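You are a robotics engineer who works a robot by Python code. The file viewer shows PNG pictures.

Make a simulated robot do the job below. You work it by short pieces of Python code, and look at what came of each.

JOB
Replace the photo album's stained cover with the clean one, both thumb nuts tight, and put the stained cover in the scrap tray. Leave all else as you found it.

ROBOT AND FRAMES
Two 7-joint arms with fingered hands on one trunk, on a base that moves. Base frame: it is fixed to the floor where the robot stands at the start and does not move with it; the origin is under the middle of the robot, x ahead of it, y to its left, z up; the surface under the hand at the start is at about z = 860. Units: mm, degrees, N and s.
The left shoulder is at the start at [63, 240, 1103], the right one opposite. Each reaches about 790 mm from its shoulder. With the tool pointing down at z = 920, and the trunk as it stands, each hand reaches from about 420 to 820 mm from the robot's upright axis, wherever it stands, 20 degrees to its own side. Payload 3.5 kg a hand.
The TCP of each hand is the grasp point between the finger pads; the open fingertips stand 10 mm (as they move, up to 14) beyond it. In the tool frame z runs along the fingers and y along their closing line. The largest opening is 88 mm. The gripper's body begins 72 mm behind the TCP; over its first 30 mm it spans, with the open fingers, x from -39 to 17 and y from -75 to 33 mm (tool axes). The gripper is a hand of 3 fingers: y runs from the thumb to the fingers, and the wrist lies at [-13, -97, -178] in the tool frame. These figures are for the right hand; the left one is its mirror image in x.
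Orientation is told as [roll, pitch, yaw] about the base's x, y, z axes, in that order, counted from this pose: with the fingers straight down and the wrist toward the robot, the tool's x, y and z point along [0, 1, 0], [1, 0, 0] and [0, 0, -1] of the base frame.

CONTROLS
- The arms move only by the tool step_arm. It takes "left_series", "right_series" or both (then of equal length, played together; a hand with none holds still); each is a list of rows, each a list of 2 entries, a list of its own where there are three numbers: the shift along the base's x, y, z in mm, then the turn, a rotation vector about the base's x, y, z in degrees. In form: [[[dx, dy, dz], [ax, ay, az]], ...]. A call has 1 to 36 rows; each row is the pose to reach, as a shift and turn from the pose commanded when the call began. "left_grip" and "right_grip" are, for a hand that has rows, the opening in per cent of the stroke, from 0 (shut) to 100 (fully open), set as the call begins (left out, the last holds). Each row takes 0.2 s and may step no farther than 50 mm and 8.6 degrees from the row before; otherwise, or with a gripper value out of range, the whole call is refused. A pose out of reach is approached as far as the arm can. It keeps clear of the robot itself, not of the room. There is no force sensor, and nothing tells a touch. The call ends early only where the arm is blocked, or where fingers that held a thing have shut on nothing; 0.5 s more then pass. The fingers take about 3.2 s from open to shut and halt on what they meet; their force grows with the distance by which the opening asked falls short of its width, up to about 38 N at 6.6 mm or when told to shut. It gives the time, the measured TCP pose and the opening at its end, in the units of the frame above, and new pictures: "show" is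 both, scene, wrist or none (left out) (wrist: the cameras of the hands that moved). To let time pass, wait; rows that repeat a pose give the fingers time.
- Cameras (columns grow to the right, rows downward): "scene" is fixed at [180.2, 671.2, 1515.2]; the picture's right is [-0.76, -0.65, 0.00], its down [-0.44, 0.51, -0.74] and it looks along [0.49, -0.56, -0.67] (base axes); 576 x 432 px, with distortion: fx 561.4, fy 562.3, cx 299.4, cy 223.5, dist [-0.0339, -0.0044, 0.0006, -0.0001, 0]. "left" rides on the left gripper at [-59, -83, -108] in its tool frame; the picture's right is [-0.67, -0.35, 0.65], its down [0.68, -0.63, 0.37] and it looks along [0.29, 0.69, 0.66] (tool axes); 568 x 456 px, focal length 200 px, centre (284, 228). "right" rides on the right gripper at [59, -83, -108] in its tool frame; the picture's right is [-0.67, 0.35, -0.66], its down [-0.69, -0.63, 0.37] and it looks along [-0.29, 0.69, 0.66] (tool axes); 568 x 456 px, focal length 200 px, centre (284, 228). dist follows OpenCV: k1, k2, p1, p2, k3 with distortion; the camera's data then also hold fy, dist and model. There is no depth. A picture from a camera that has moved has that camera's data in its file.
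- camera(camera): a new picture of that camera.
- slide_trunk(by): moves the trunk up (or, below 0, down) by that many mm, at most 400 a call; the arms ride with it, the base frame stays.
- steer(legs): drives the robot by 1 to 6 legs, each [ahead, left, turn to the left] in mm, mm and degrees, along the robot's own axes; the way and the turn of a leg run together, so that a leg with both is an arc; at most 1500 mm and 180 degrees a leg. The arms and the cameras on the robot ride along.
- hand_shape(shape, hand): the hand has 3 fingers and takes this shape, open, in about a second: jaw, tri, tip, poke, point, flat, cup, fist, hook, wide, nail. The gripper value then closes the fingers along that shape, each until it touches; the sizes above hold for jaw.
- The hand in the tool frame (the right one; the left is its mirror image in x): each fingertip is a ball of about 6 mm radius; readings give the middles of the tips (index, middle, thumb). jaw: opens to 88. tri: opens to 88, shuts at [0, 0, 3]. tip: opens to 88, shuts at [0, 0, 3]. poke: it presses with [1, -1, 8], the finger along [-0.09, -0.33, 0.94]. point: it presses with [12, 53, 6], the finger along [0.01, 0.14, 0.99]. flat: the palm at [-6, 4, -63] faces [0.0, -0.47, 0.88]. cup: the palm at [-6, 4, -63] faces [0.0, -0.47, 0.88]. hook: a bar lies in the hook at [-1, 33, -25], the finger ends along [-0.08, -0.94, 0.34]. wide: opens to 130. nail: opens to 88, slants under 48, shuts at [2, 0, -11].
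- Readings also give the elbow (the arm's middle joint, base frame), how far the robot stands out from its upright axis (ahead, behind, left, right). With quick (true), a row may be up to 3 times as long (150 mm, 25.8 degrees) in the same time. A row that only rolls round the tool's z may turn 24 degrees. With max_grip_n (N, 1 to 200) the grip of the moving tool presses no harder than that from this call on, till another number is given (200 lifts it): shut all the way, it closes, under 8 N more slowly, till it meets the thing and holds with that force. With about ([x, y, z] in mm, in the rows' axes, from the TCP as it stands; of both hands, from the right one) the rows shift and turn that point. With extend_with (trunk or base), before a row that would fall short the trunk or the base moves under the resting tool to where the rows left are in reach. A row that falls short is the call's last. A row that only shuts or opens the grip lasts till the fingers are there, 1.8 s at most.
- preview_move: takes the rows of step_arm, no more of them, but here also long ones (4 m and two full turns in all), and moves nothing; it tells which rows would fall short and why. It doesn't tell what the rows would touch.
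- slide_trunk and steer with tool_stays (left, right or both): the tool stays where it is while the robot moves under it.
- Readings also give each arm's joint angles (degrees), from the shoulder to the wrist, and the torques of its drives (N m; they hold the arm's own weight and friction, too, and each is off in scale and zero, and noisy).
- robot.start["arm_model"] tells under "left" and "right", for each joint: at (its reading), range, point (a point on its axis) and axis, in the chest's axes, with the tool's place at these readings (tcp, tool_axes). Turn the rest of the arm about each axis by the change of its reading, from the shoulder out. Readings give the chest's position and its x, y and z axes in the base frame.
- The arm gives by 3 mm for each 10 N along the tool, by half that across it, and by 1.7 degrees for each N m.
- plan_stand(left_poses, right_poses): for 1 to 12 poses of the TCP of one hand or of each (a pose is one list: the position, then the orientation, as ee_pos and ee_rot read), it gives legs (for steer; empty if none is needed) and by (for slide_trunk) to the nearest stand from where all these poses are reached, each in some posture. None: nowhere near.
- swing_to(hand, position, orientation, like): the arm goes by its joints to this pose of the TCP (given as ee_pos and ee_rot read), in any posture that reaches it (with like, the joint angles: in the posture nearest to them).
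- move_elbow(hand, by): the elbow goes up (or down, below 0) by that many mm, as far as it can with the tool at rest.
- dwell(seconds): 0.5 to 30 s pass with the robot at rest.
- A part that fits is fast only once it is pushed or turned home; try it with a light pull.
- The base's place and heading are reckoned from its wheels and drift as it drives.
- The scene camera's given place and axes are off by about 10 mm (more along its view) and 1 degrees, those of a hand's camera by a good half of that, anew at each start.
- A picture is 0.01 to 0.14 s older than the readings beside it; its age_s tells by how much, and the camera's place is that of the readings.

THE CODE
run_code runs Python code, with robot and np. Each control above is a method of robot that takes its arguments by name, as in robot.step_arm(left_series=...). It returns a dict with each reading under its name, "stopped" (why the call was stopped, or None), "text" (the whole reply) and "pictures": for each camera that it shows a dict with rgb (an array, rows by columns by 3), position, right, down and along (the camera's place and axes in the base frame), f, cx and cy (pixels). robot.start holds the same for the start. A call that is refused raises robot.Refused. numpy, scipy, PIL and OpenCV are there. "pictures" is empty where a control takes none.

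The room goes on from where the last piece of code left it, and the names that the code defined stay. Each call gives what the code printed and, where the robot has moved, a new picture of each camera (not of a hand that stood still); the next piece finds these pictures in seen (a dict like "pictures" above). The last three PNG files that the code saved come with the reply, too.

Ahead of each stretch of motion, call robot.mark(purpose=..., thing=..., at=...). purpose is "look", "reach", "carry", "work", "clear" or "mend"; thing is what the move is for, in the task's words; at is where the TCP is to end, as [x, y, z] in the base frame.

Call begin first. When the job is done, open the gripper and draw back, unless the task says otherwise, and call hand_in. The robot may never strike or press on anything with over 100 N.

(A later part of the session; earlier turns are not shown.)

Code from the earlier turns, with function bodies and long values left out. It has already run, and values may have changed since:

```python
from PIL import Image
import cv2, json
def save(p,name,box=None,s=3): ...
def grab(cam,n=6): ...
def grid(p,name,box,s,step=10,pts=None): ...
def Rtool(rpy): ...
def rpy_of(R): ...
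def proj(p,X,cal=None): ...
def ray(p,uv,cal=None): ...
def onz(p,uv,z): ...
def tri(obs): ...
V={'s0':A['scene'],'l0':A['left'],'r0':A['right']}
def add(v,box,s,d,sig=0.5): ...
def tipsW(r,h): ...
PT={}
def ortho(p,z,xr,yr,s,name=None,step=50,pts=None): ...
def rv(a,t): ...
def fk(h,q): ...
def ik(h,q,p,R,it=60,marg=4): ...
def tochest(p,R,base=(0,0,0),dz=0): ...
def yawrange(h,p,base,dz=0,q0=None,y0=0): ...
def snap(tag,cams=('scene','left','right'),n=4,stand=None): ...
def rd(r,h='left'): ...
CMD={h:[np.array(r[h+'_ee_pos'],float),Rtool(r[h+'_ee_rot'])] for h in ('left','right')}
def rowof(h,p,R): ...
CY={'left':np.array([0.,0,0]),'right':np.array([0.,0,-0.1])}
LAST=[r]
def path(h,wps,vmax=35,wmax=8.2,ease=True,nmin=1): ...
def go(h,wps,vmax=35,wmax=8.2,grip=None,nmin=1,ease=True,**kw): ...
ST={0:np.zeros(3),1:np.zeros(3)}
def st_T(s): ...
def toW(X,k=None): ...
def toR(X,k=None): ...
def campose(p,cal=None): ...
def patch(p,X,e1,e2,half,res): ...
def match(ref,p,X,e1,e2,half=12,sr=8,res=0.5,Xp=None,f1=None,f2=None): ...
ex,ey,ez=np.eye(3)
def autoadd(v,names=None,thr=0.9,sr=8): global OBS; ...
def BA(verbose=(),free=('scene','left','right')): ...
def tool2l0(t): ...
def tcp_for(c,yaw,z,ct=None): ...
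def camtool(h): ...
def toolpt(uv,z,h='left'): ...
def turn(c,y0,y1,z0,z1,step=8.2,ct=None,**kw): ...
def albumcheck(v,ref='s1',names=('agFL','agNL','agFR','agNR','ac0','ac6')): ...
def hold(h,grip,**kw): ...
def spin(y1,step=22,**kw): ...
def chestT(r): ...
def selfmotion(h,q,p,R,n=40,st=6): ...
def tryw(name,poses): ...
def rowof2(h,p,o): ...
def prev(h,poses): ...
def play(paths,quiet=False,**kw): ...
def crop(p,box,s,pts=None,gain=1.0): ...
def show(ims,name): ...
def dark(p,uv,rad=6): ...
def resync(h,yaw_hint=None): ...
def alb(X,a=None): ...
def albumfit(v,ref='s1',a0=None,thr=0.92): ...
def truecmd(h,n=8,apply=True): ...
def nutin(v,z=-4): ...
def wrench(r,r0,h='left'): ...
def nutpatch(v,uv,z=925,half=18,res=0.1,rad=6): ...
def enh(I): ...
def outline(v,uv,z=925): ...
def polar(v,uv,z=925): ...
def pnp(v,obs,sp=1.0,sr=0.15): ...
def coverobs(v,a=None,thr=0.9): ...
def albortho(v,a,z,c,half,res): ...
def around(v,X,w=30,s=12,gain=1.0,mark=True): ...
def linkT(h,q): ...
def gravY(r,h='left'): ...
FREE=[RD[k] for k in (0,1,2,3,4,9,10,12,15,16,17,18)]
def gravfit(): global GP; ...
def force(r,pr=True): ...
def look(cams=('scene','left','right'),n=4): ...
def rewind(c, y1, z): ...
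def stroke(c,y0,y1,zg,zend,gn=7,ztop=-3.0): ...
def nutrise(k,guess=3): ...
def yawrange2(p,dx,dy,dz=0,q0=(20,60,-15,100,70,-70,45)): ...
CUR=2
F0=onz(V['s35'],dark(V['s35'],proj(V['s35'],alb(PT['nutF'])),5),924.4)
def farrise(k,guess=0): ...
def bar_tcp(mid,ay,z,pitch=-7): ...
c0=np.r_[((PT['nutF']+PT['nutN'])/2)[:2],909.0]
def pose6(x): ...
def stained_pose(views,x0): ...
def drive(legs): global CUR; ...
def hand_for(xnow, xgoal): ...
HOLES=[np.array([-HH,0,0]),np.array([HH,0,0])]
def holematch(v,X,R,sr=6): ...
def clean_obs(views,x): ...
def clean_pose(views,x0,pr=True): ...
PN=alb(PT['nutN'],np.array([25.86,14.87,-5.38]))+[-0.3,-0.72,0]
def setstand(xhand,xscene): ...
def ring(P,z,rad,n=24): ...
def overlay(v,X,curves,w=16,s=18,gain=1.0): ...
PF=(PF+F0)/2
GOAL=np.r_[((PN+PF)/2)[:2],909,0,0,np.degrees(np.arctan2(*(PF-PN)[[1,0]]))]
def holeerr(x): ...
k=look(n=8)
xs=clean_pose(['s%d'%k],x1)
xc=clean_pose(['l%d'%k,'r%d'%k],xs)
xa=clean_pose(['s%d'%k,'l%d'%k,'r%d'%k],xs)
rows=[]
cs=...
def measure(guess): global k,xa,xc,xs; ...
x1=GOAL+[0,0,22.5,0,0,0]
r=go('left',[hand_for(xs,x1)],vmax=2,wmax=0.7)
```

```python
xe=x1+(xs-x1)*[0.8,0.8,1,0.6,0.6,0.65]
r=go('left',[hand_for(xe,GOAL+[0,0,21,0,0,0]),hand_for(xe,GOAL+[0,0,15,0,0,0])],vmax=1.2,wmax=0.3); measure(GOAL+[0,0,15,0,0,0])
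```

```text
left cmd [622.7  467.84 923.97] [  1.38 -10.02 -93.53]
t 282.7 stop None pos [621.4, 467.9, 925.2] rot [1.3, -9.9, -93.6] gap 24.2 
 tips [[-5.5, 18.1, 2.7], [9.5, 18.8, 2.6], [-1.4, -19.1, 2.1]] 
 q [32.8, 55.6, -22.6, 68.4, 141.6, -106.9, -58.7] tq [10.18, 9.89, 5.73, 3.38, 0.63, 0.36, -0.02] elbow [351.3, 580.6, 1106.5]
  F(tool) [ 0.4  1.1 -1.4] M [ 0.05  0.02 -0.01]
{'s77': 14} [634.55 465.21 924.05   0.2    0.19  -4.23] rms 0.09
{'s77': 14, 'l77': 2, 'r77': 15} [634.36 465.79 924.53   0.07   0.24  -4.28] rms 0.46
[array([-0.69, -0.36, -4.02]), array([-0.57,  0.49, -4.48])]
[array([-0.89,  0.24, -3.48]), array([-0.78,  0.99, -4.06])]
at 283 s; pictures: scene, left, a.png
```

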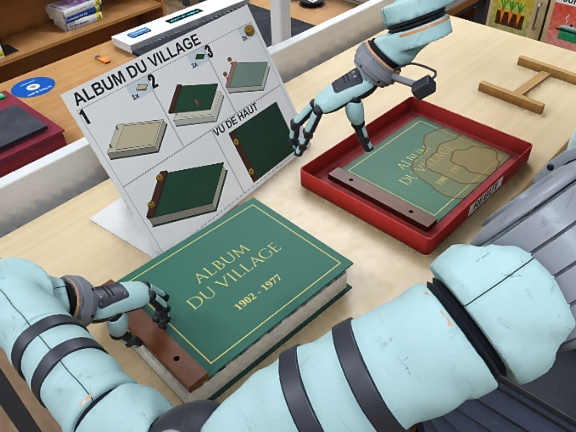

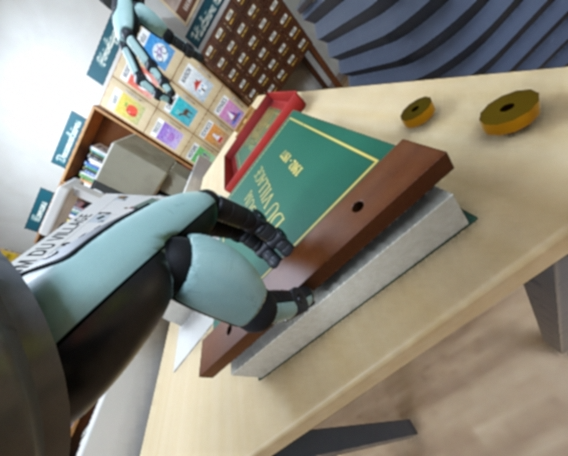

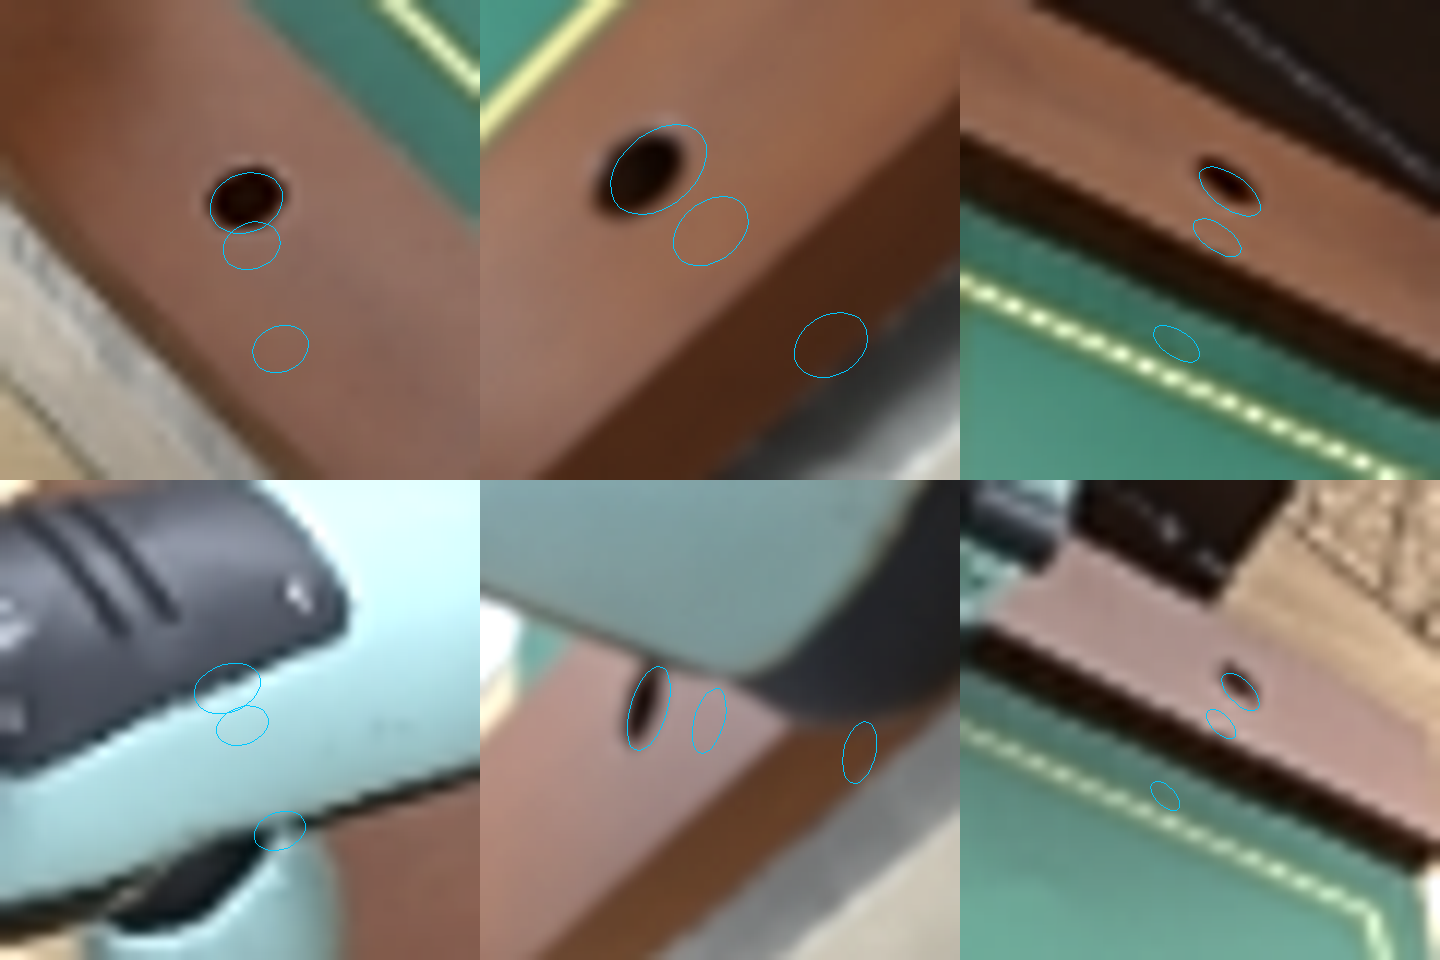

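```python
r=go('left',[(CMD['left'][0]+[0.5,-0.1,-16.5],CY['left']+[0,0.8,-0.2])],vmax=3); measure(GOAL)
```

```text
left cmd [623.2  467.74 907.47] [  1.38  -9.22 -93.73]
t 284.4 stop None pos [624.2, 467.3, 910.3] rot [1.2, -9.3, -93.8] gap 25.1 
 tips [[-5.5, 18.1, 2.7], [9.2, 18.7, 1.2], [-1.4, -19.1, 2.1]] 
 q [32.9, 54.0, -23.0, 66.2, 139.7, -106.6, -60.5] tq [7.73, 7.95, 3.62, 2.73, 0.21, 0.16, -0.1] elbow [352.0, 573.1, 1102.8]
  F(tool) [0.2 1.6 5.4] M [-0.08  0.06  0.  ]
{'s78': 13} [635.52 465.34 910.05   0.1    0.    -3.92] rms 0.06
{'s78': 13, 'l78': 1, 'r78': 12} [635.1  465.95 910.51  -0.02  -0.01  -3.88] rms 0.33
[array([  0.29,  -0.63, -18.25]), array([  0.47,   0.97, -18.26])]
[array([ -0.13,  -0.08, -17.8 ]), array([  0.05,   1.6 , -17.78])]
at 284 s; pictures: scene, left, a.png
```

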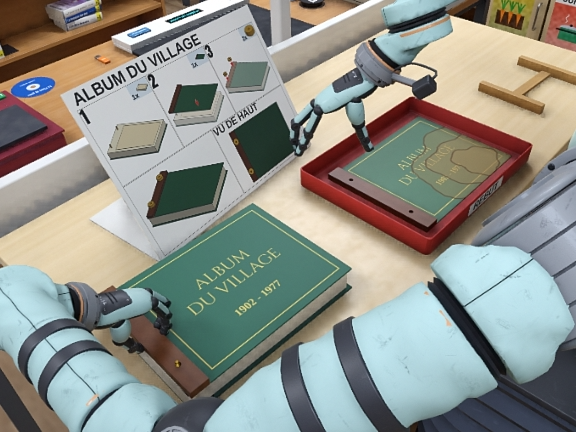

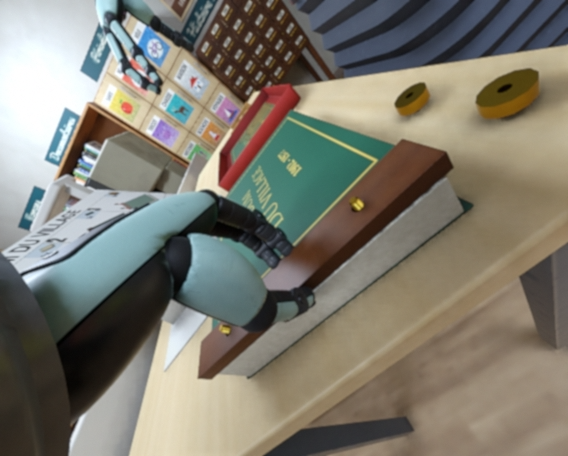

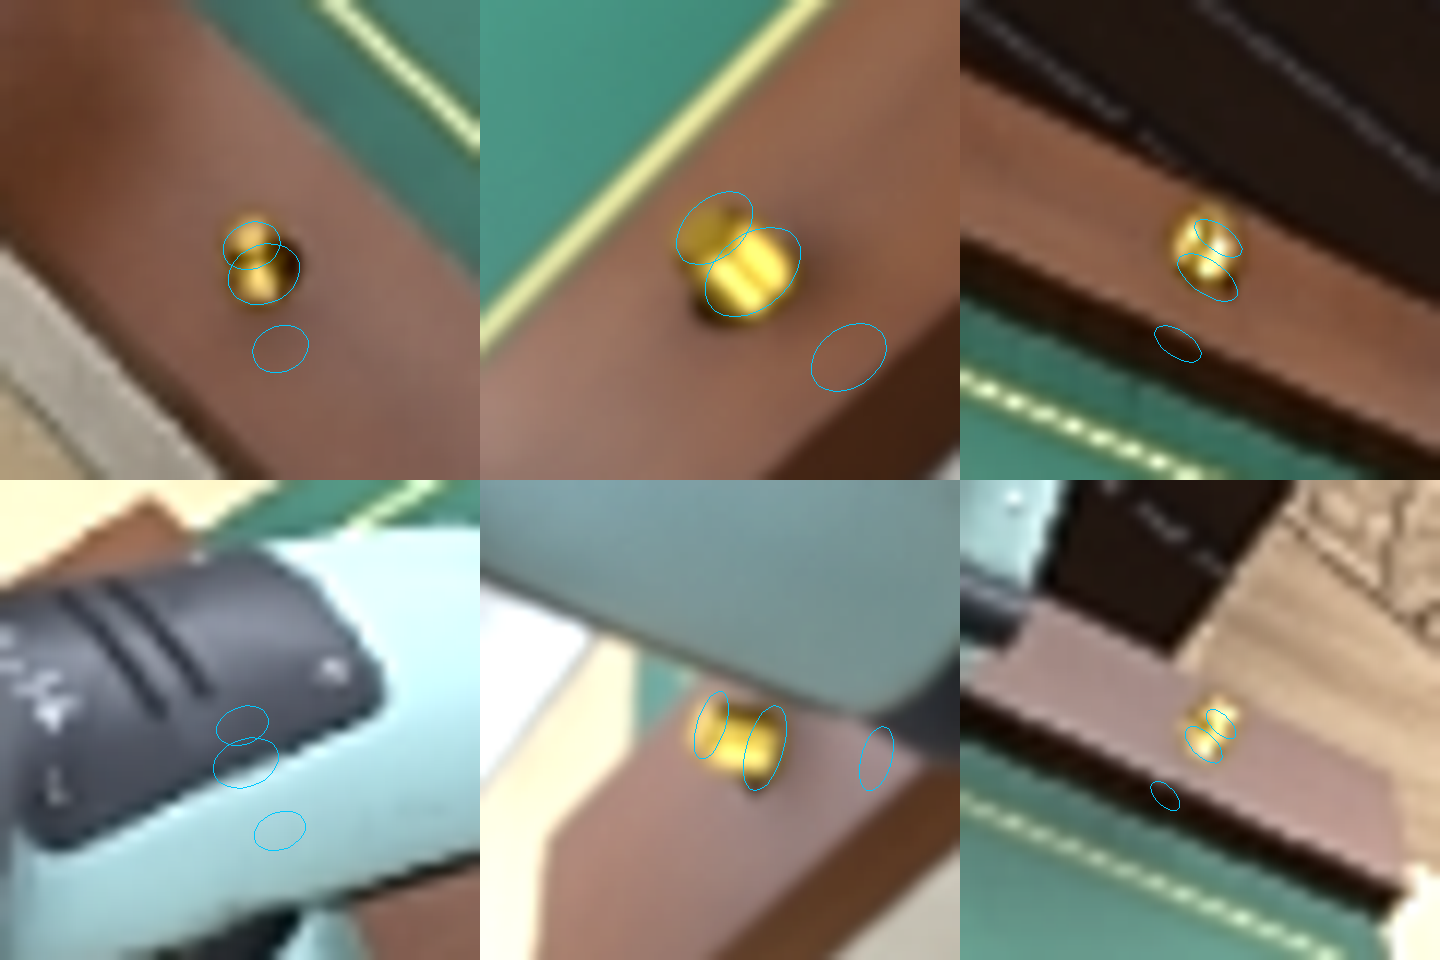

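```python
robot.mark(purpose='mend',thing='photo album',at=[598,459,909])
x1=np.r_[c0[:2],xs[2]+1,xs[3],xs[4],0.48]
r=go('left',[hand_for(xs,x1)],vmax=4,wmax=1); k=look(n=8); force(r)
xs=clean_pose(['s%d'%k],x1); xa=clean_pose(['s%d'%k,'l%d'%k,'r%d'%k],xs)
```

```text
left cmd [597.52 458.71 908.47] [  1.38  -9.22 -89.33]
t 286.5 stop None pos [599.9, 459.9, 909.6] rot [1.4, -9.2, -89.4] gap 24.8 
 tips [[-4.5, 17.0, 2.8], [9.2, 18.7, 1.2], [0.2, -19.9, 2.9]] 
 q [24.8, 57.2, -19.6, 78.1, 136.5, -98.4, -57.3] tq [6.3, 8.03, 2.44, 3.59, 0.85, -0.5, 0.18] elbow [317.4, 590.7, 1096.8]
  F(tool) [-6.3  4.   3.4] M [-0.03 -0.09  0.06]
{'s79': 13} [612.15 459.88 910.47   0.1    0.01  -0.84] rms 0.07
{'s79': 13, 'l79': 1, 'r79': 13} [612.04 460.31 910.61  -0.04   0.03  -0.82] rms 0.28
at 286 s; pictures: scene, left
```

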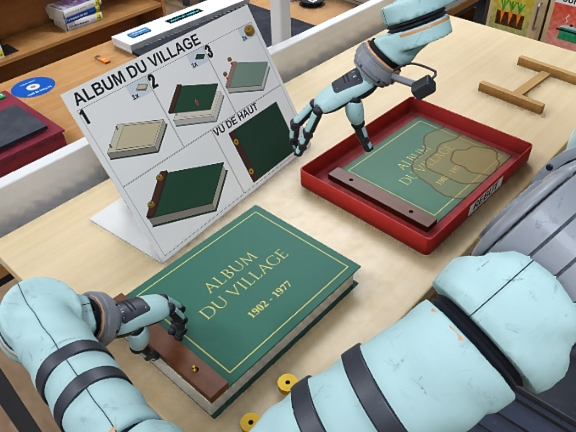

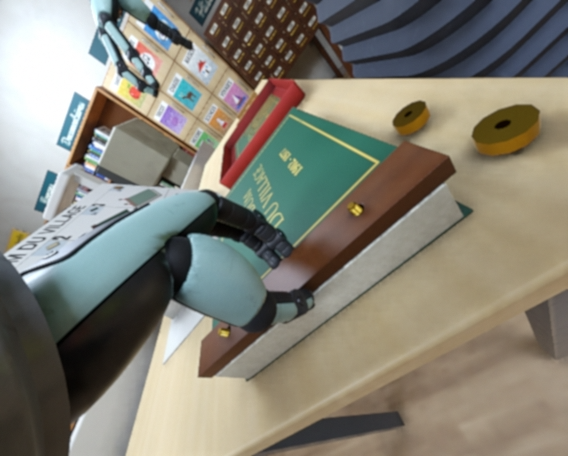

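```python
def parked(guess):
    ob=[(V[v],dark(V[v],proj(V[v],guess),5)) for v in ('s69','r58')]
    return tri(ob),onz(V['s69'],ob[0][1],873.7)
print(parked(np.array([458,456,874.])),parked(np.array([460,382,874.])))
K1=parked(np.array([458,456,874.]))[1]; K2=parked(np.array([460,382,874.]))[1]
robot.mark(purpose='clear',thing='clean cover',at=[590,455,945])
r=go('left',[(CMD['left'][0]+[2.0,1.2,1.5],CY['left'])],grip=50,quiet=True)
if r['left_finger_gap']<36: r=hold('left',50,quiet=True)
truecmd('right')
CT=np.array([2.0,-0.5,0])
wl=[(CMD['left'][0]+[0,0,32],CY['left']),(tcp_for(toR(K2),-85,935),[0,0,-85]),(tcp_for(toR(K2),-85,895),[0,0,-85])]
RP=toR(np.array([590,225,0.]))
wr=[([RP[0],RP[1],935],[0,0,40])]
t=prev('left',wl+[(tcp_for(toR(K2),-85,868),[0,0,-85])]); t2=prev('right',wr+[([RP[0],RP[1],900],[0,0,40])]); print(t,t2)
if t.startswith('every') and t2.startswith('every'):
    robot.mark(purpose='reach',thing='thumb nut',at=tcp_for(toR(K2),-85,870).tolist())
    r=play({'left':path('left',wl,22),'right':path('right',wr,18)}); FREE.append(r); gravfit(); k=look(n=8); RFREE=r
    xs=clean_pose(['s%d'%k],xs); xc=clean_pose(['r%d'%k],xs)
    l='l%d'%k; hl=dark(V[l],dark(V[l],proj(V[l],K2),8)); tp=toolpt(hl,895-873.7); print(hl,tp)
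```

```text
(array([456.32, 453.71, 872.72]), array([456.59, 454.2 , 873.7 ])) (array([458.85, 381.37, 873.02]), array([459.12, 381.8 , 873.7 ]))
cmd offset [-0.55 -1.93 -0.41]
every row is in reach
left fingertips at the last pose, as now bent (base frame): [[448.0, 351.0, 865.0], [462.0, 353.0, 865.0], [448.0, 408.0, 865.0]] every row is in reach
right fingertips at the last pose, as now bent (base frame): [[620.0, 260.0, 899.0], [631.0, 250.0, 897.0], [548.0, 193.0, 899.0]]
left cmd [450.84 379.51 895.  ] [  0.   0. -85.]
t 291.4 stop None pos [450.8, 380.5, 895.2] rot [0.2, 0.1, -85.2] gap 44.2 
 tips [[-4.7, 28.1, 2.5], [8.3, 26.7, 3.2], [0.4, -29.2, 2.0]] 
 q [-1.1, 64.9, -17.2, 122.9, 109.0, -75.9, -35.9] tq [3.6, 8.84, 4.59, 3.43, 0.23, 0.18, -0.03] elbow [206.0, 621.6, 1102.5]
right cmd [585.85 225.22 935.  ] [ 0.  0. 40.]
t 291.4 stop None pos [586.8, 224.7, 935.9] rot [0.0, 0.1, 40.1] gap 85.5 
 tips [[5.2, 49.2, 2.0], [-10.3, 50.0, 2.7], [0.1, -49.7, 0.3]] 
 q [98.2, 18.5, -106.5, 97.6, -148.9, 51.6, -105.3] tq [12.55, 3.26, 5.01, -1.19, -0.26, -0.12, -0.04] elbow [520.8, -89.9, 1274.2]
{'s80': 4} [612.29 459.67 908.95  -0.25  -0.43  -0.8 ] rms 0.07
{'r80': 12} [613.95 461.32 907.67  -0.06  -0.01  -0.88] rms 0.09
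[304.86 282.59] [ 4.2  -0.74 21.3 ]
at 291 s; pictures: scene, right, left
```

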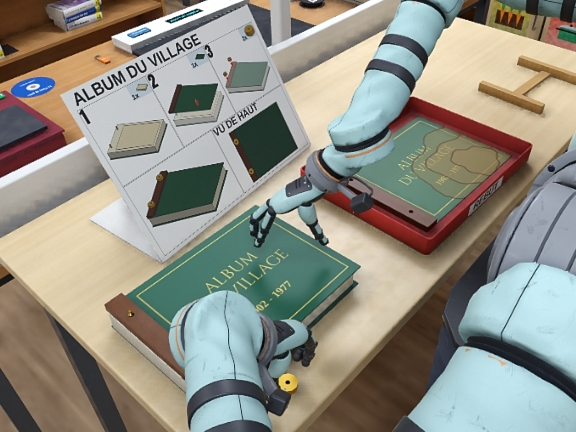

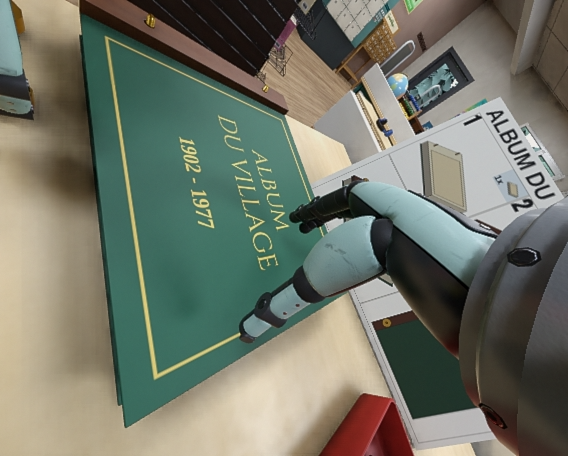

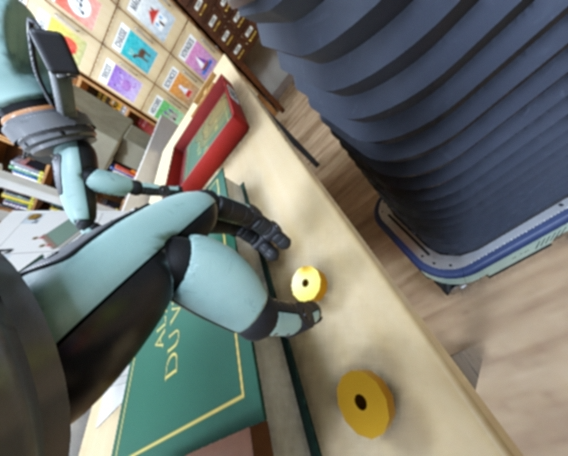

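```python
c=CMD['left'][0]+CMD['left'][1]@tp
r=play({'left':path('left',[(tcp_for(c,-85,870.0),[0,0,-85])],8),'right':path('right',[([RP[0],RP[1],902],[0,0,40])],8)}); k=look(); force(r); print(wrench(r,RFREE,'right')); tp=nutin('l%d'%k,-3.5); k0=k
if abs(tp[0]-2)<1.2 and abs(tp[1]+0.3)<1.5:
    r=hold('left',0,max_grip_n=7); k=look(); force(r); tp=nutin('l%d'%k,-3.5)
show([crop(V['l%d'%j],(262,245,317,300),11,gain=1.0) for j in (k0,k)],'b.png')
```

```text
left cmd [453.01 379.94 870.  ] [  0.   0. -85.]
t 293.0 stop None pos [451.7, 380.0, 868.8] rot [0.2, 0.1, -85.2] gap 44.2 
 tips [[-4.7, 28.1, 2.5], [8.3, 26.7, 3.2], [0.4, -29.2, 2.0]] 
 q [-0.8, 61.8, -19.5, 118.9, 106.7, -75.4, -39.1] tq [3.93, 7.65, 4.74, 3.39, 0.27, 0.18, -0.07] elbow [207.6, 615.4, 1089.4]
right cmd [585.85 225.22 902.  ] [ 0.  0. 40.]
t 293.0 stop None pos [585.9, 224.9, 907.5] rot [-0.2, -1.1, 40.0] gap 84.9 
 tips [[5.2, 49.2, 2.0], [-10.0, 50.2, 1.9], [0.1, -49.7, 0.3]] 
 q [94.3, 16.5, -107.8, 94.8, -154.4, 51.3, -103.0] tq [7.69, 1.14, 1.35, 0.18, 0.75, 0.18, -0.05] elbow [519.5, -84.8, 1248.8]
  F(tool) [0.2 0.4 0.5] M [-0.04 -0.04  0.08]
(array([ 1.06, -2.2 , 10.77]), array([ 0.02, -0.05,  0.13]))
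l81 [286.11 274.73] [ 1.75 -1.52 -3.5 ]
left cmd [453.01 379.94 870.  ] [  0.   0. -85.]
t 295.6 stop None pos [452.0, 379.8, 868.9] rot [0.3, 0.1, -85.2] gap 21.6 
 tips [[-4.4, 16.6, 2.3], [9.4, 15.7, 3.3], [-0.7, -18.4, 3.1]] 
 q [-0.6, 61.8, -19.5, 118.7, 106.8, -75.5, -39.2] tq [3.46, 8.59, 4.69, 3.69, 0.15, 0.14, -0.04] elbow [207.7, 614.2, 1090.1]
  F(tool) [-0.7  0.   0. ] M [ 0.06  0.1  -0.03]
l82 [284.41 273.47] [ 2.59  0.21 -3.5 ]
at 296 s; pictures: scene, right, left, b.png
```

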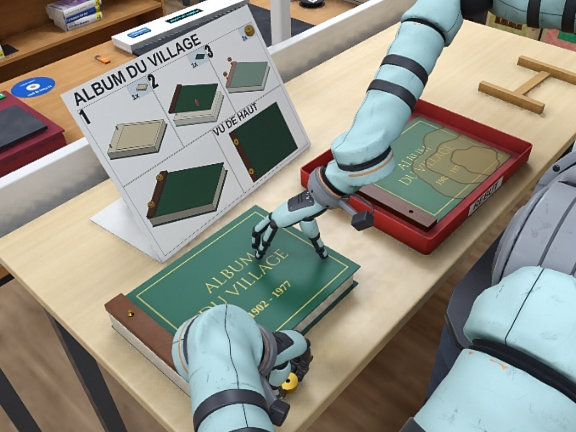

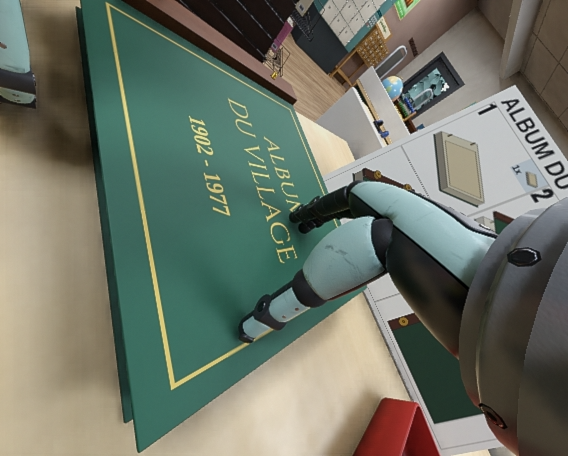

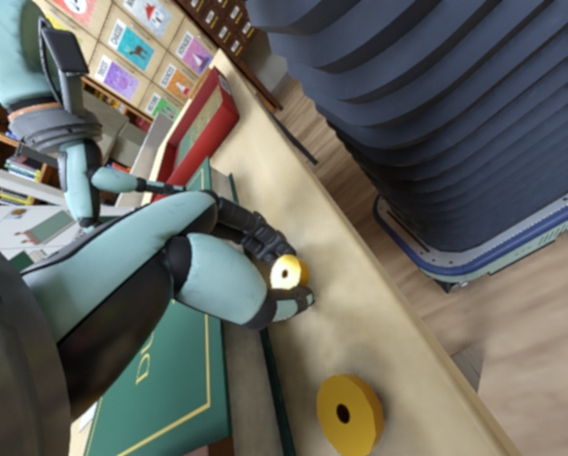

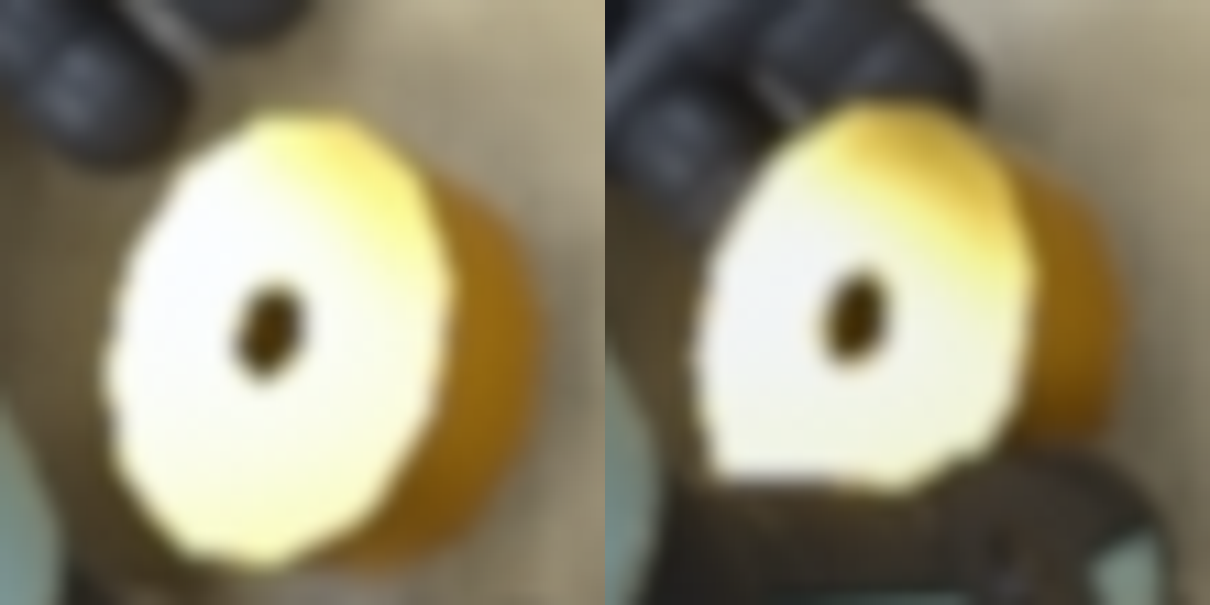

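```python
PFo,PNo=PF.copy(),PN.copy()
def postfind(v,guess,ref,Pref):
    uv,sc=match(V[ref],V[v],np.r_[Pref[:2],914.5],ex,ey,6,5,0.25,np.r_[guess[:2],914.5],ex,ey); P=onz(V[v],uv,914.5); print(v,ref,P,sc); return P
t_,R_=pose6(xs)
PF=postfind('s%d'%k,t_+R_@HOLES[1],'s56',PFo); postfind('s80',PF,'s56',PFo); PN=postfind('s79',t_+R_@HOLES[0],'s78',PNo); postfind('s79',PN,'s33',PNo)
print(np.linalg.norm(PF-PN))
CT=np.array([2.4,-0.2,0])
robot.mark(purpose='carry',thing='thumb nut',at=tcp_for(toR(PF),95,926).tolist())
wl=[(CMD['left'][0]+[0,0,55],[0,0,-75]),(tcp_for([560,430],10,950),[0,0,10]),(tcp_for(toR(PF),95,942),[0,0,95])]
t=prev('left',wl+[(tcp_for(toR(PF),y,923),[0,0,y]) for y in range(95,-131,-15)]); print(t)
if t.startswith('every'):
    r=go('left',wl,vmax=18); FREE.append(r); gravfit(); k=look(n=8); nutin('l%d'%k,-3.5)
    top=toW(CMD['left'][0]+CMD['left'][1]@np.r_[CT[:2],-3.7])
    cs=[ring(PF,909.5,3),ring(PF,916.8,2.5),ring(top,top[2],13.3),ring(top,top[2],2.7),ring(top,top[2]-11.5,13.3)]
    show([overlay(v,np.r_[PF[:2],930],cs,w,s,g_) for v,w,s,g_ in (('s%d'%k,24,10,1.3),('l%d'%k,30,8,1),('r%d'%k,24,10,1.3))],'a.png')
```

```text
Traceback (most recent call last):
  File "code82", line 6, in <module>
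    PF=postfind('s%d'%k,t_+R_@HOLES[1],'s56',PFo); postfind('s80',PF,'s56',PFo); PN=postfind('s79',t_+R_@HOLES[0],'s78',PNo); postfind('s79',PN,'s33',PNo)
  File "code82", line 4, in postfind
    uv,sc=match(V[ref],V[v],np.r_[Pref[:2],914.5],ex,ey,6,5,0.25,np.r_[guess[:2],914.5],ex,ey); P=onz(V[v],uv,914.5); print(v,ref,P,sc); return P
                ~^^^^^
KeyError: 's56'
at 296 s; pictures: none, as the robot has not moved
```

```python
PF=postfind('s%d'%k,t_+R_@HOLES[1],'s57',PFo); postfind('s80',PF,'s57',PFo); PN=postfind('s79',t_+R_@HOLES[0],'s78',PNo); postfind('s79',PN,'s33',PNo)
print(np.linalg.norm(PF-PN))
CT=np.array([2.4,-0.2,0])
robot.mark(purpose='carry',thing='thumb nut',at=tcp_for(toR(PF),95,926).tolist())
wl=[(CMD['left'][0]+[0,0,55],[0,0,-75]),(tcp_for([560,430],10,950),[0,0,10]),(tcp_for(toR(PF),95,942),[0,0,95])]
t=prev('left',wl+[(tcp_for(toR(PF),y,923),[0,0,y]) for y in range(95,-131,-15)]); print(t)
if t.startswith('every') and np.linalg.norm(PF[:2]-[680,459])<4:
    r=go('left',wl,vmax=18); FREE.append(r); gravfit(); k=look(n=8); nutin('l%d'%k,-3.5)
    top=toW(CMD['left'][0]+CMD['left'][1]@np.r_[CT[:2],-3.7])
    cs=[ring(PF,909.5,3),ring(PF,916.8,2.5),ring(top,top[2],13.3),ring(top,top[2],2.7),ring(top,top[2]-11.5,13.3)]
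    show([overlay(v,np.r_[PF[:2],930],cs,w,s,g_) for v,w,s,g_ in (('s%d'%k,24,10,1.3),('l%d'%k,30,8,1),('r%d'%k,24,10,1.3))],'a.png')
```

```text
s82 s57 [681.53 459.68 914.5 ] 0.90475696
s80 s57 [681.56 459.69 914.5 ] 0.9096938
s79 s78 [545.75 461.36 914.5 ] 0.95223516
s79 s33 [545.91 461.06 914.5 ] 0.75179845
135.79378282458796
every row is in reach
left fingertips at the last pose, as now bent (base frame): [[658.0, 453.0, 920.0], [669.0, 444.0, 920.0], [683.0, 477.0, 920.0]]
left cmd [676.46 461.57 942.  ] [ 0.  0. 95.]
t 301.3 stop None pos [676.6, 459.6, 941.7] rot [-0.2, 0.1, 94.9] gap 22.0 
 tips [[-4.6, 15.3, 3.3], [9.4, 15.7, 3.3], [0.1, -17.1, 2.0]] 
 q [38.6, 7.6, 7.2, 82.1, 30.8, -155.2, 145.0] tq [11.28, 3.84, -0.27, 6.21, -0.26, -0.22, -0.09] elbow [403.6, 370.1, 1019.3]
l83 [283.93 273.64] [ 2.99  0.38 -3.5 ]
at 302 s; pictures: scene, right, left, a.png
```

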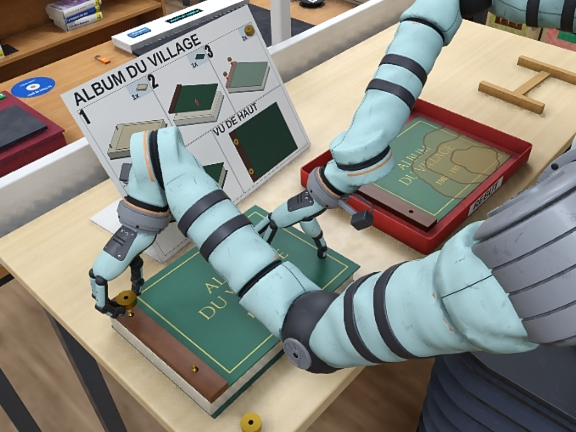

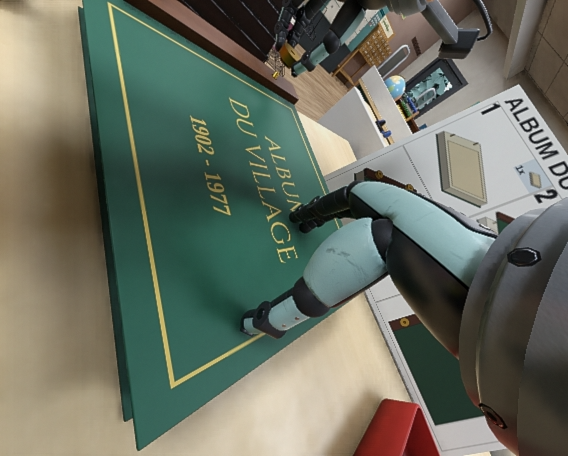

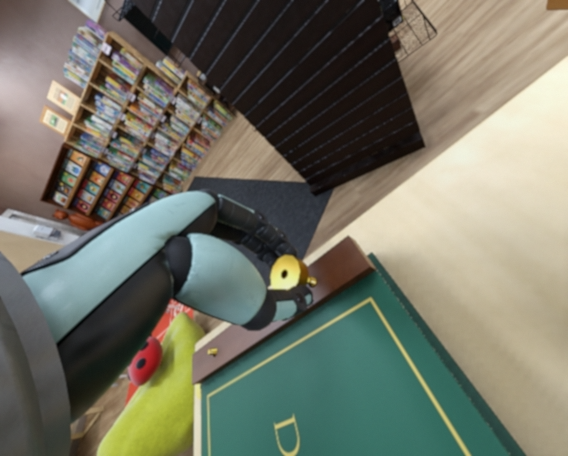

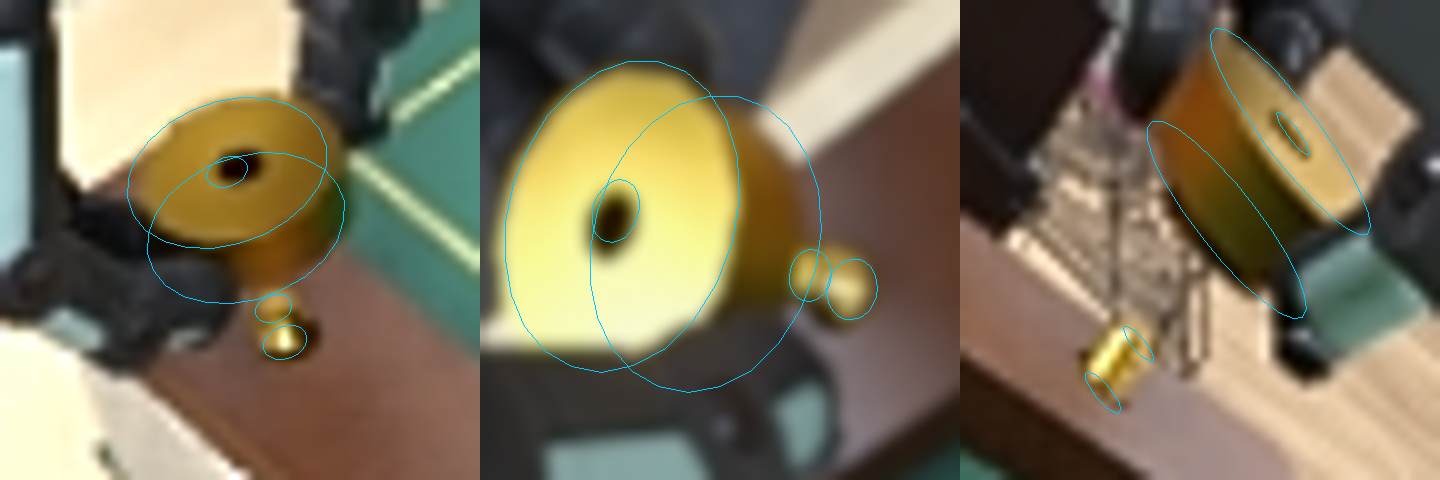

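```python
def ctr(v,uv,w,s,gain=1.0):
    M=np.array([[s,0,(w-uv[0])*s],[0,s,(w-uv[1])*s]],float); im=cv2.warpAffine(np.clip(V[v]['rgb']*gain,0,255).astype(np.uint8),M,(2*w*s,2*w*s),flags=cv2.INTER_CUBIC)
    for i in range(0,2*w+1,4):
        for j in range(0,2*w+1,4): cv2.circle(im,(i*s,j*s),1,(255,0,255),-1)
    return im
rows=[]; HO={}
for j,X in ((41,F0+[0,0,0.5]),(k,top)):
    ims=[]
    for c_,w,s,g_,rad in (('s',16,15,1.4,5),('l',24,10,1,6),('r',16,15,1.4,4)):
        v=c_+str(j); h=dark(V[v],proj(V[v],X),rad) if c_!='r' else proj(V[v],X); HO[v]=h; ims.append(ctr(v,h,w,s,g_))
    rows.append(np.hstack(ims))
Image.fromarray(np.vstack(rows)).save('a.png')
l='l%d'%k; xs=clean_pose(['s82'],xs); ob=[(pose6(xs)[0]+pose6(xs)[1]@m,uv) for v,m,uv in clean_obs([l],xs)]; pnp(l,ob)
print(tri([(V['s%d'%k],HO['s%d'%k]),(V[l],HO[l])])-np.r_[PF[:2],0],top-np.r_[PF[:2],0])
```

```text
{'s82': 9} [612.4  459.98 909.87   0.03  -0.05  -0.82] rms 0.07
l83 err [ 0.05 -0.38 -0.18 -0.   -0.01  0.03] res 0.12915931758482202 2
[ -0.7   -1.69 945.8 ] [  0.    0.  945.7]
at 302 s; pictures: a.png
```

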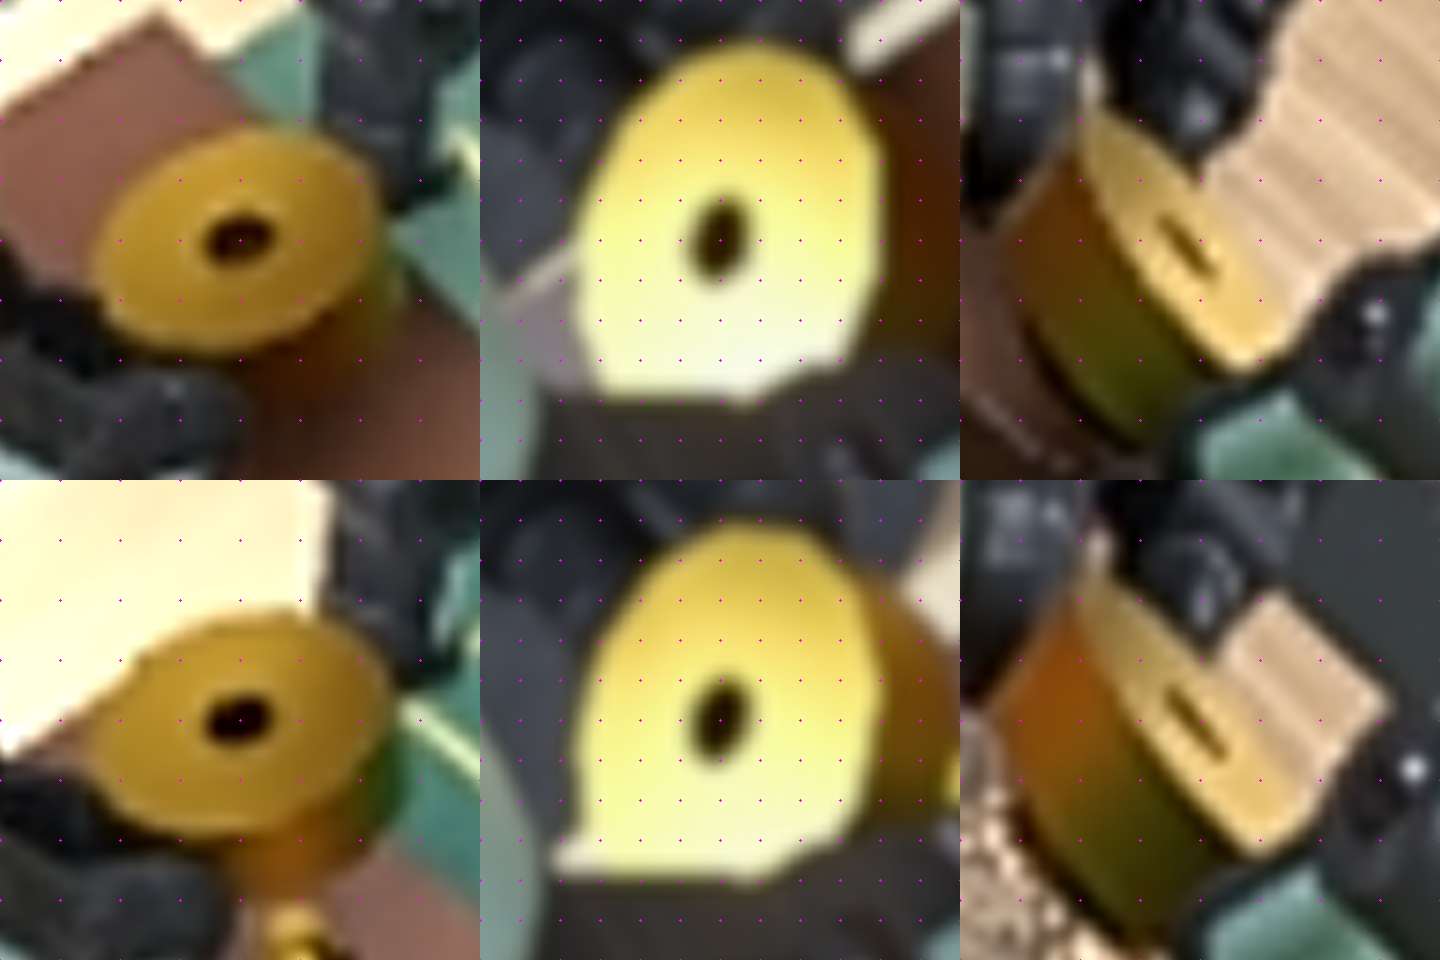

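```python
def nuttop(P,zg,n=6):
    global k
    k=look(n=n); s,l='s%d'%k,'l%d'%k; t,R=pose6(xs)
    ob=[(t+R@m,uv) for v,m,uv in clean_obs([l],xs)]
    if ob: pnp(l,ob)
    hl=dark(V[l],dark(V[l],(285,273),9)); hs=dark(V[s],dark(V[s],proj(V[s],np.r_[P[:2],zg]),6),5)
    d=tri([(V[s],hs),(V[l],hl)])-np.r_[P[:2],0]; print('nut top rel. post',d,'px',hl); force(LAST[0]); return d
r=go('left',[(CMD['left'][0]+[0.7,1.6,-11.5],CY['left'])],vmax=4); d=nuttop(PF,934.3)
if np.linalg.norm(d[:2])<1.0:
    p=CMD['left'][0]-np.r_[d[:2],0]*0.8
    r=go('left',[(p+[0,0,-1],CY['left']),(p+[0,0,-(d[2]-927.4)],CY['left'])],vmax=1.5); d=nuttop(PF,928.4)
show([around(v,np.r_[PF[:2],922],22,11,g_,False) for v,g_ in (('s%d'%k,1.3),('l%d'%k,1),('r%d'%k,1.6))],'a.png')
```

```text
left cmd [677.16 463.17 930.5 ] [ 0.  0. 95.]
t 305.1 stop None pos [677.4, 461.8, 930.3] rot [-0.3, 0.1, 94.9] gap 21.4 
 tips [[-5.1, 15.8, 2.4], [9.4, 15.7, 3.3], [-0.8, -17.8, 2.4]] 
 q [37.9, 8.8, 5.8, 80.7, 30.7, -152.2, 144.7] tq [11.59, 4.03, 0.39, 5.85, -0.23, -0.23, -0.06] elbow [400.2, 380.4, 1018.1]
l84 err [-0.11 -1.18 -0.09 -0.01 -0.01  0.07] res 0.16183213236939764 2
nut top rel. post [  0.7    0.84 934.13] px [284.29 273.53]
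  F(tool) [ 0.1  0.2 -0.6] M [ 0.1  -0.02  0.06]
at 305 s; pictures: scene, left, a.png
```

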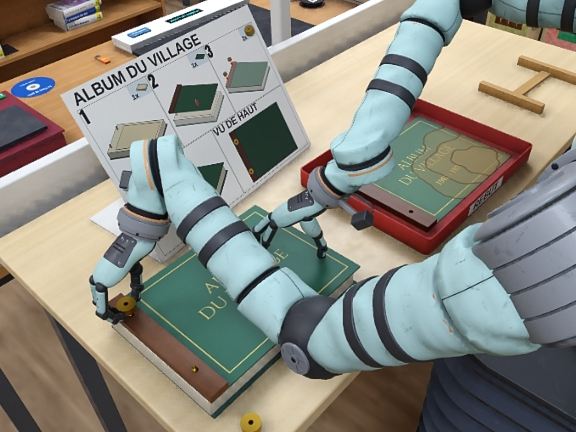

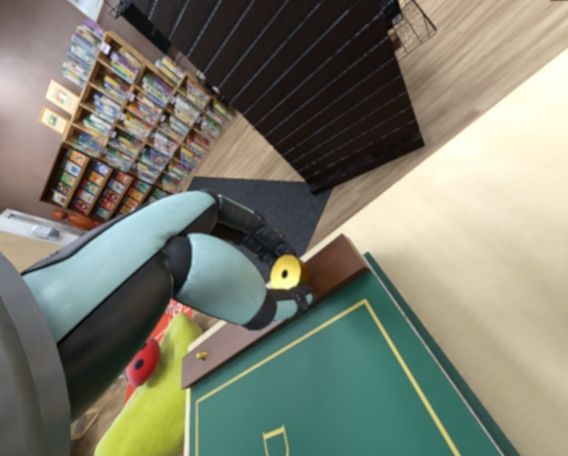

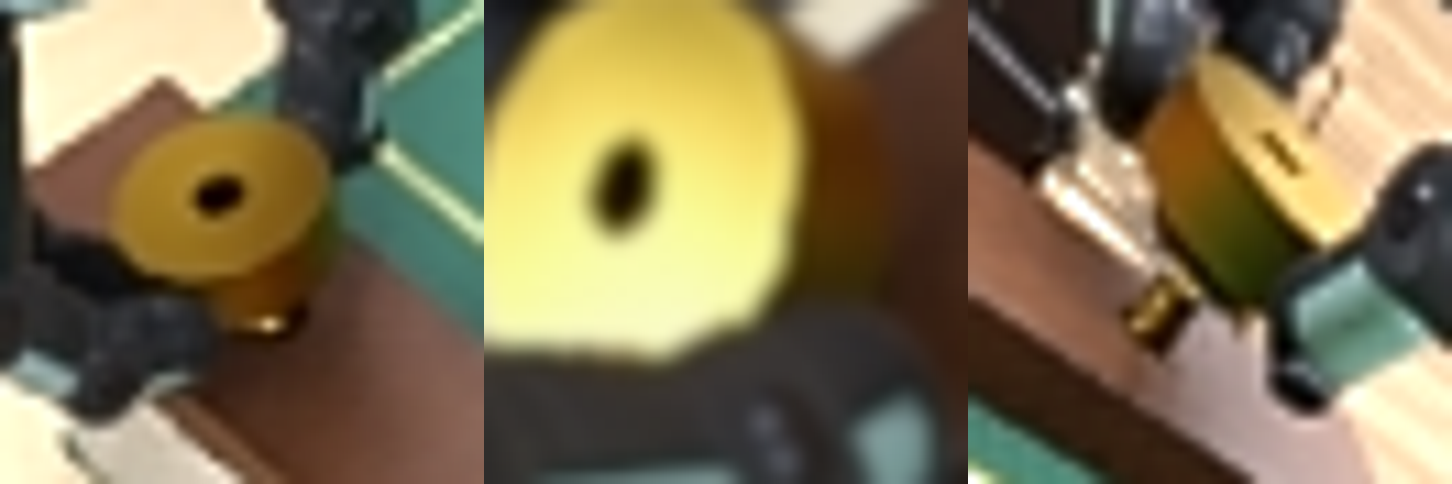

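```python
p=CMD['left'][0]-np.r_[d[:2],0]*0.8
r=go('left',[(p+[0,0,-1],CY['left']),(p+[0,0,-(d[2]-927.6)],CY['left'])],vmax=1.5); d=nuttop(PF,928.4)
show([around(v,np.r_[PF[:2],922],22,11,g_,False) for v,g_ in (('s%d'%k,1.3),('l%d'%k,1),('r%d'%k,1.6))],'a.png')
```

```text
left cmd [676.6  462.5  923.97] [ 0.  0. 95.]
t 309.0 stop None pos [677.0, 461.4, 924.9] rot [-0.3, 0.1, 94.9] gap 21.0 
 tips [[-5.1, 15.8, 2.4], [9.4, 15.7, 3.3], [0.3, -17.7, 2.0]] 
 q [37.4, 9.0, 5.1, 80.2, 30.5, -151.0, 144.7] tq [11.02, 2.68, 0.4, 4.76, -0.08, -0.08, -0.07] elbow [399.9, 379.7, 1012.9]
l85 err [-0.52  0.07  1.07 -0.01  0.07 -0.01] res 0.13441762339562047 2
nut top rel. post [ -0.05  -0.13 928.48] px [283.85 273.7 ]
  F(tool) [-0.6 -0.3  2.3] M [-0.05  0.07 -0.01]
at 309 s; pictures: scene, left, a.png
```

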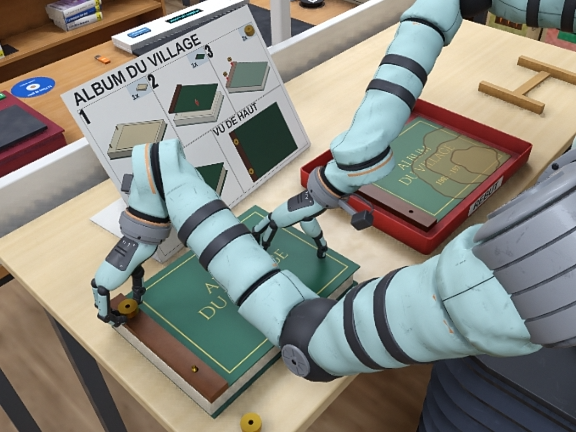

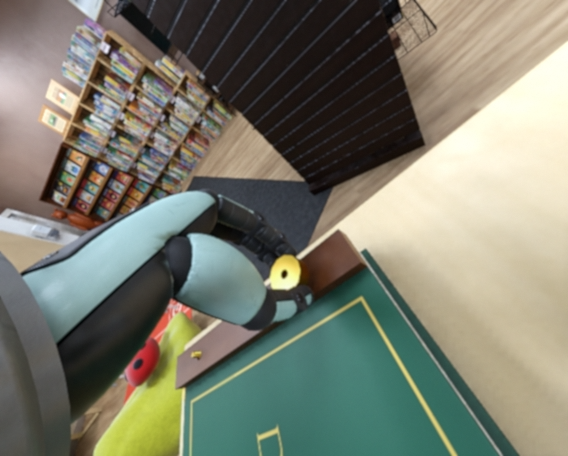

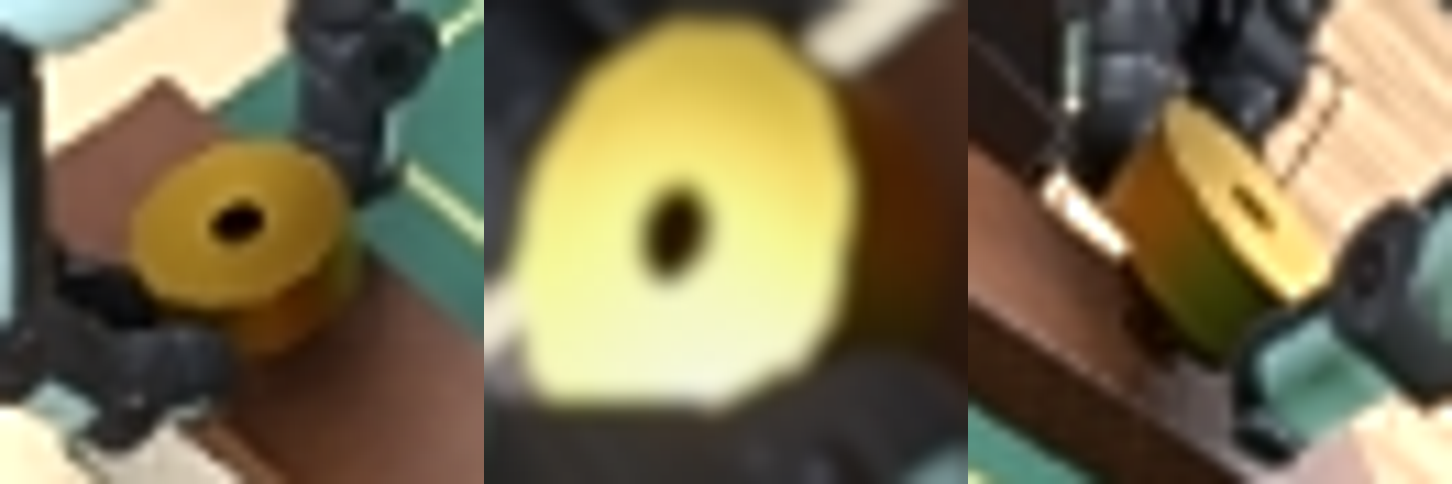

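```python
CT=np.array([2.4,-0.2,0]); NF=CMD['left'][0]+CMD['left'][1]@CT; z=CMD['left'][0][2]; print(NF)
robot.mark(purpose='work',thing='far thumb nut',at=[NF[0],NF[1],921])
r=turn(NF,95,-130,z,z-0.5); k=look(); force(r); tp=nutin('l%d'%k,-3.8)
show([around(v,np.r_[PF[:2],925],22,11,g_,False) for v,g_ in (('l%d'%k,1),('r%d'%k,1.6))],'a.png')
print(prev('left',[(tcp_for(NF,y,923),[0,0,y]) for y in list(range(-110,101,21))+list(range(80,-181,-20))]))
```

```text
[674.22 462.09 923.97]
left cmd [672.26 463.48 923.47] [   0.    0. -130.]
t 315.5 stop None pos [673.1, 463.1, 923.6] rot [0.3, 0.0, -130.2] gap 22.4 
 tips [[-4.8, 15.0, 3.0], [10.2, 16.7, 2.8], [-1.7, -18.2, 1.8]] 
 q [59.2, 39.0, -31.7, 32.3, 138.0, -142.1, -75.9] tq [13.12, 8.04, 2.42, 3.09, -0.03, -0.02, -0.07] elbow [463.8, 484.9, 1149.0]
  F(tool) [ 0.2 -1.2  1.4] M [0.02 0.02 0.  ]
l86 [282.78 274.25] [ 3.85  0.44 -3.8 ]
every row is in reach
left fingertips at the last pose, as now bent (base frame): [[659.0, 469.0, 920.0], [658.0, 454.0, 920.0], [692.0, 465.0, 921.0]]
at 316 s; pictures: scene, left, a.png
```

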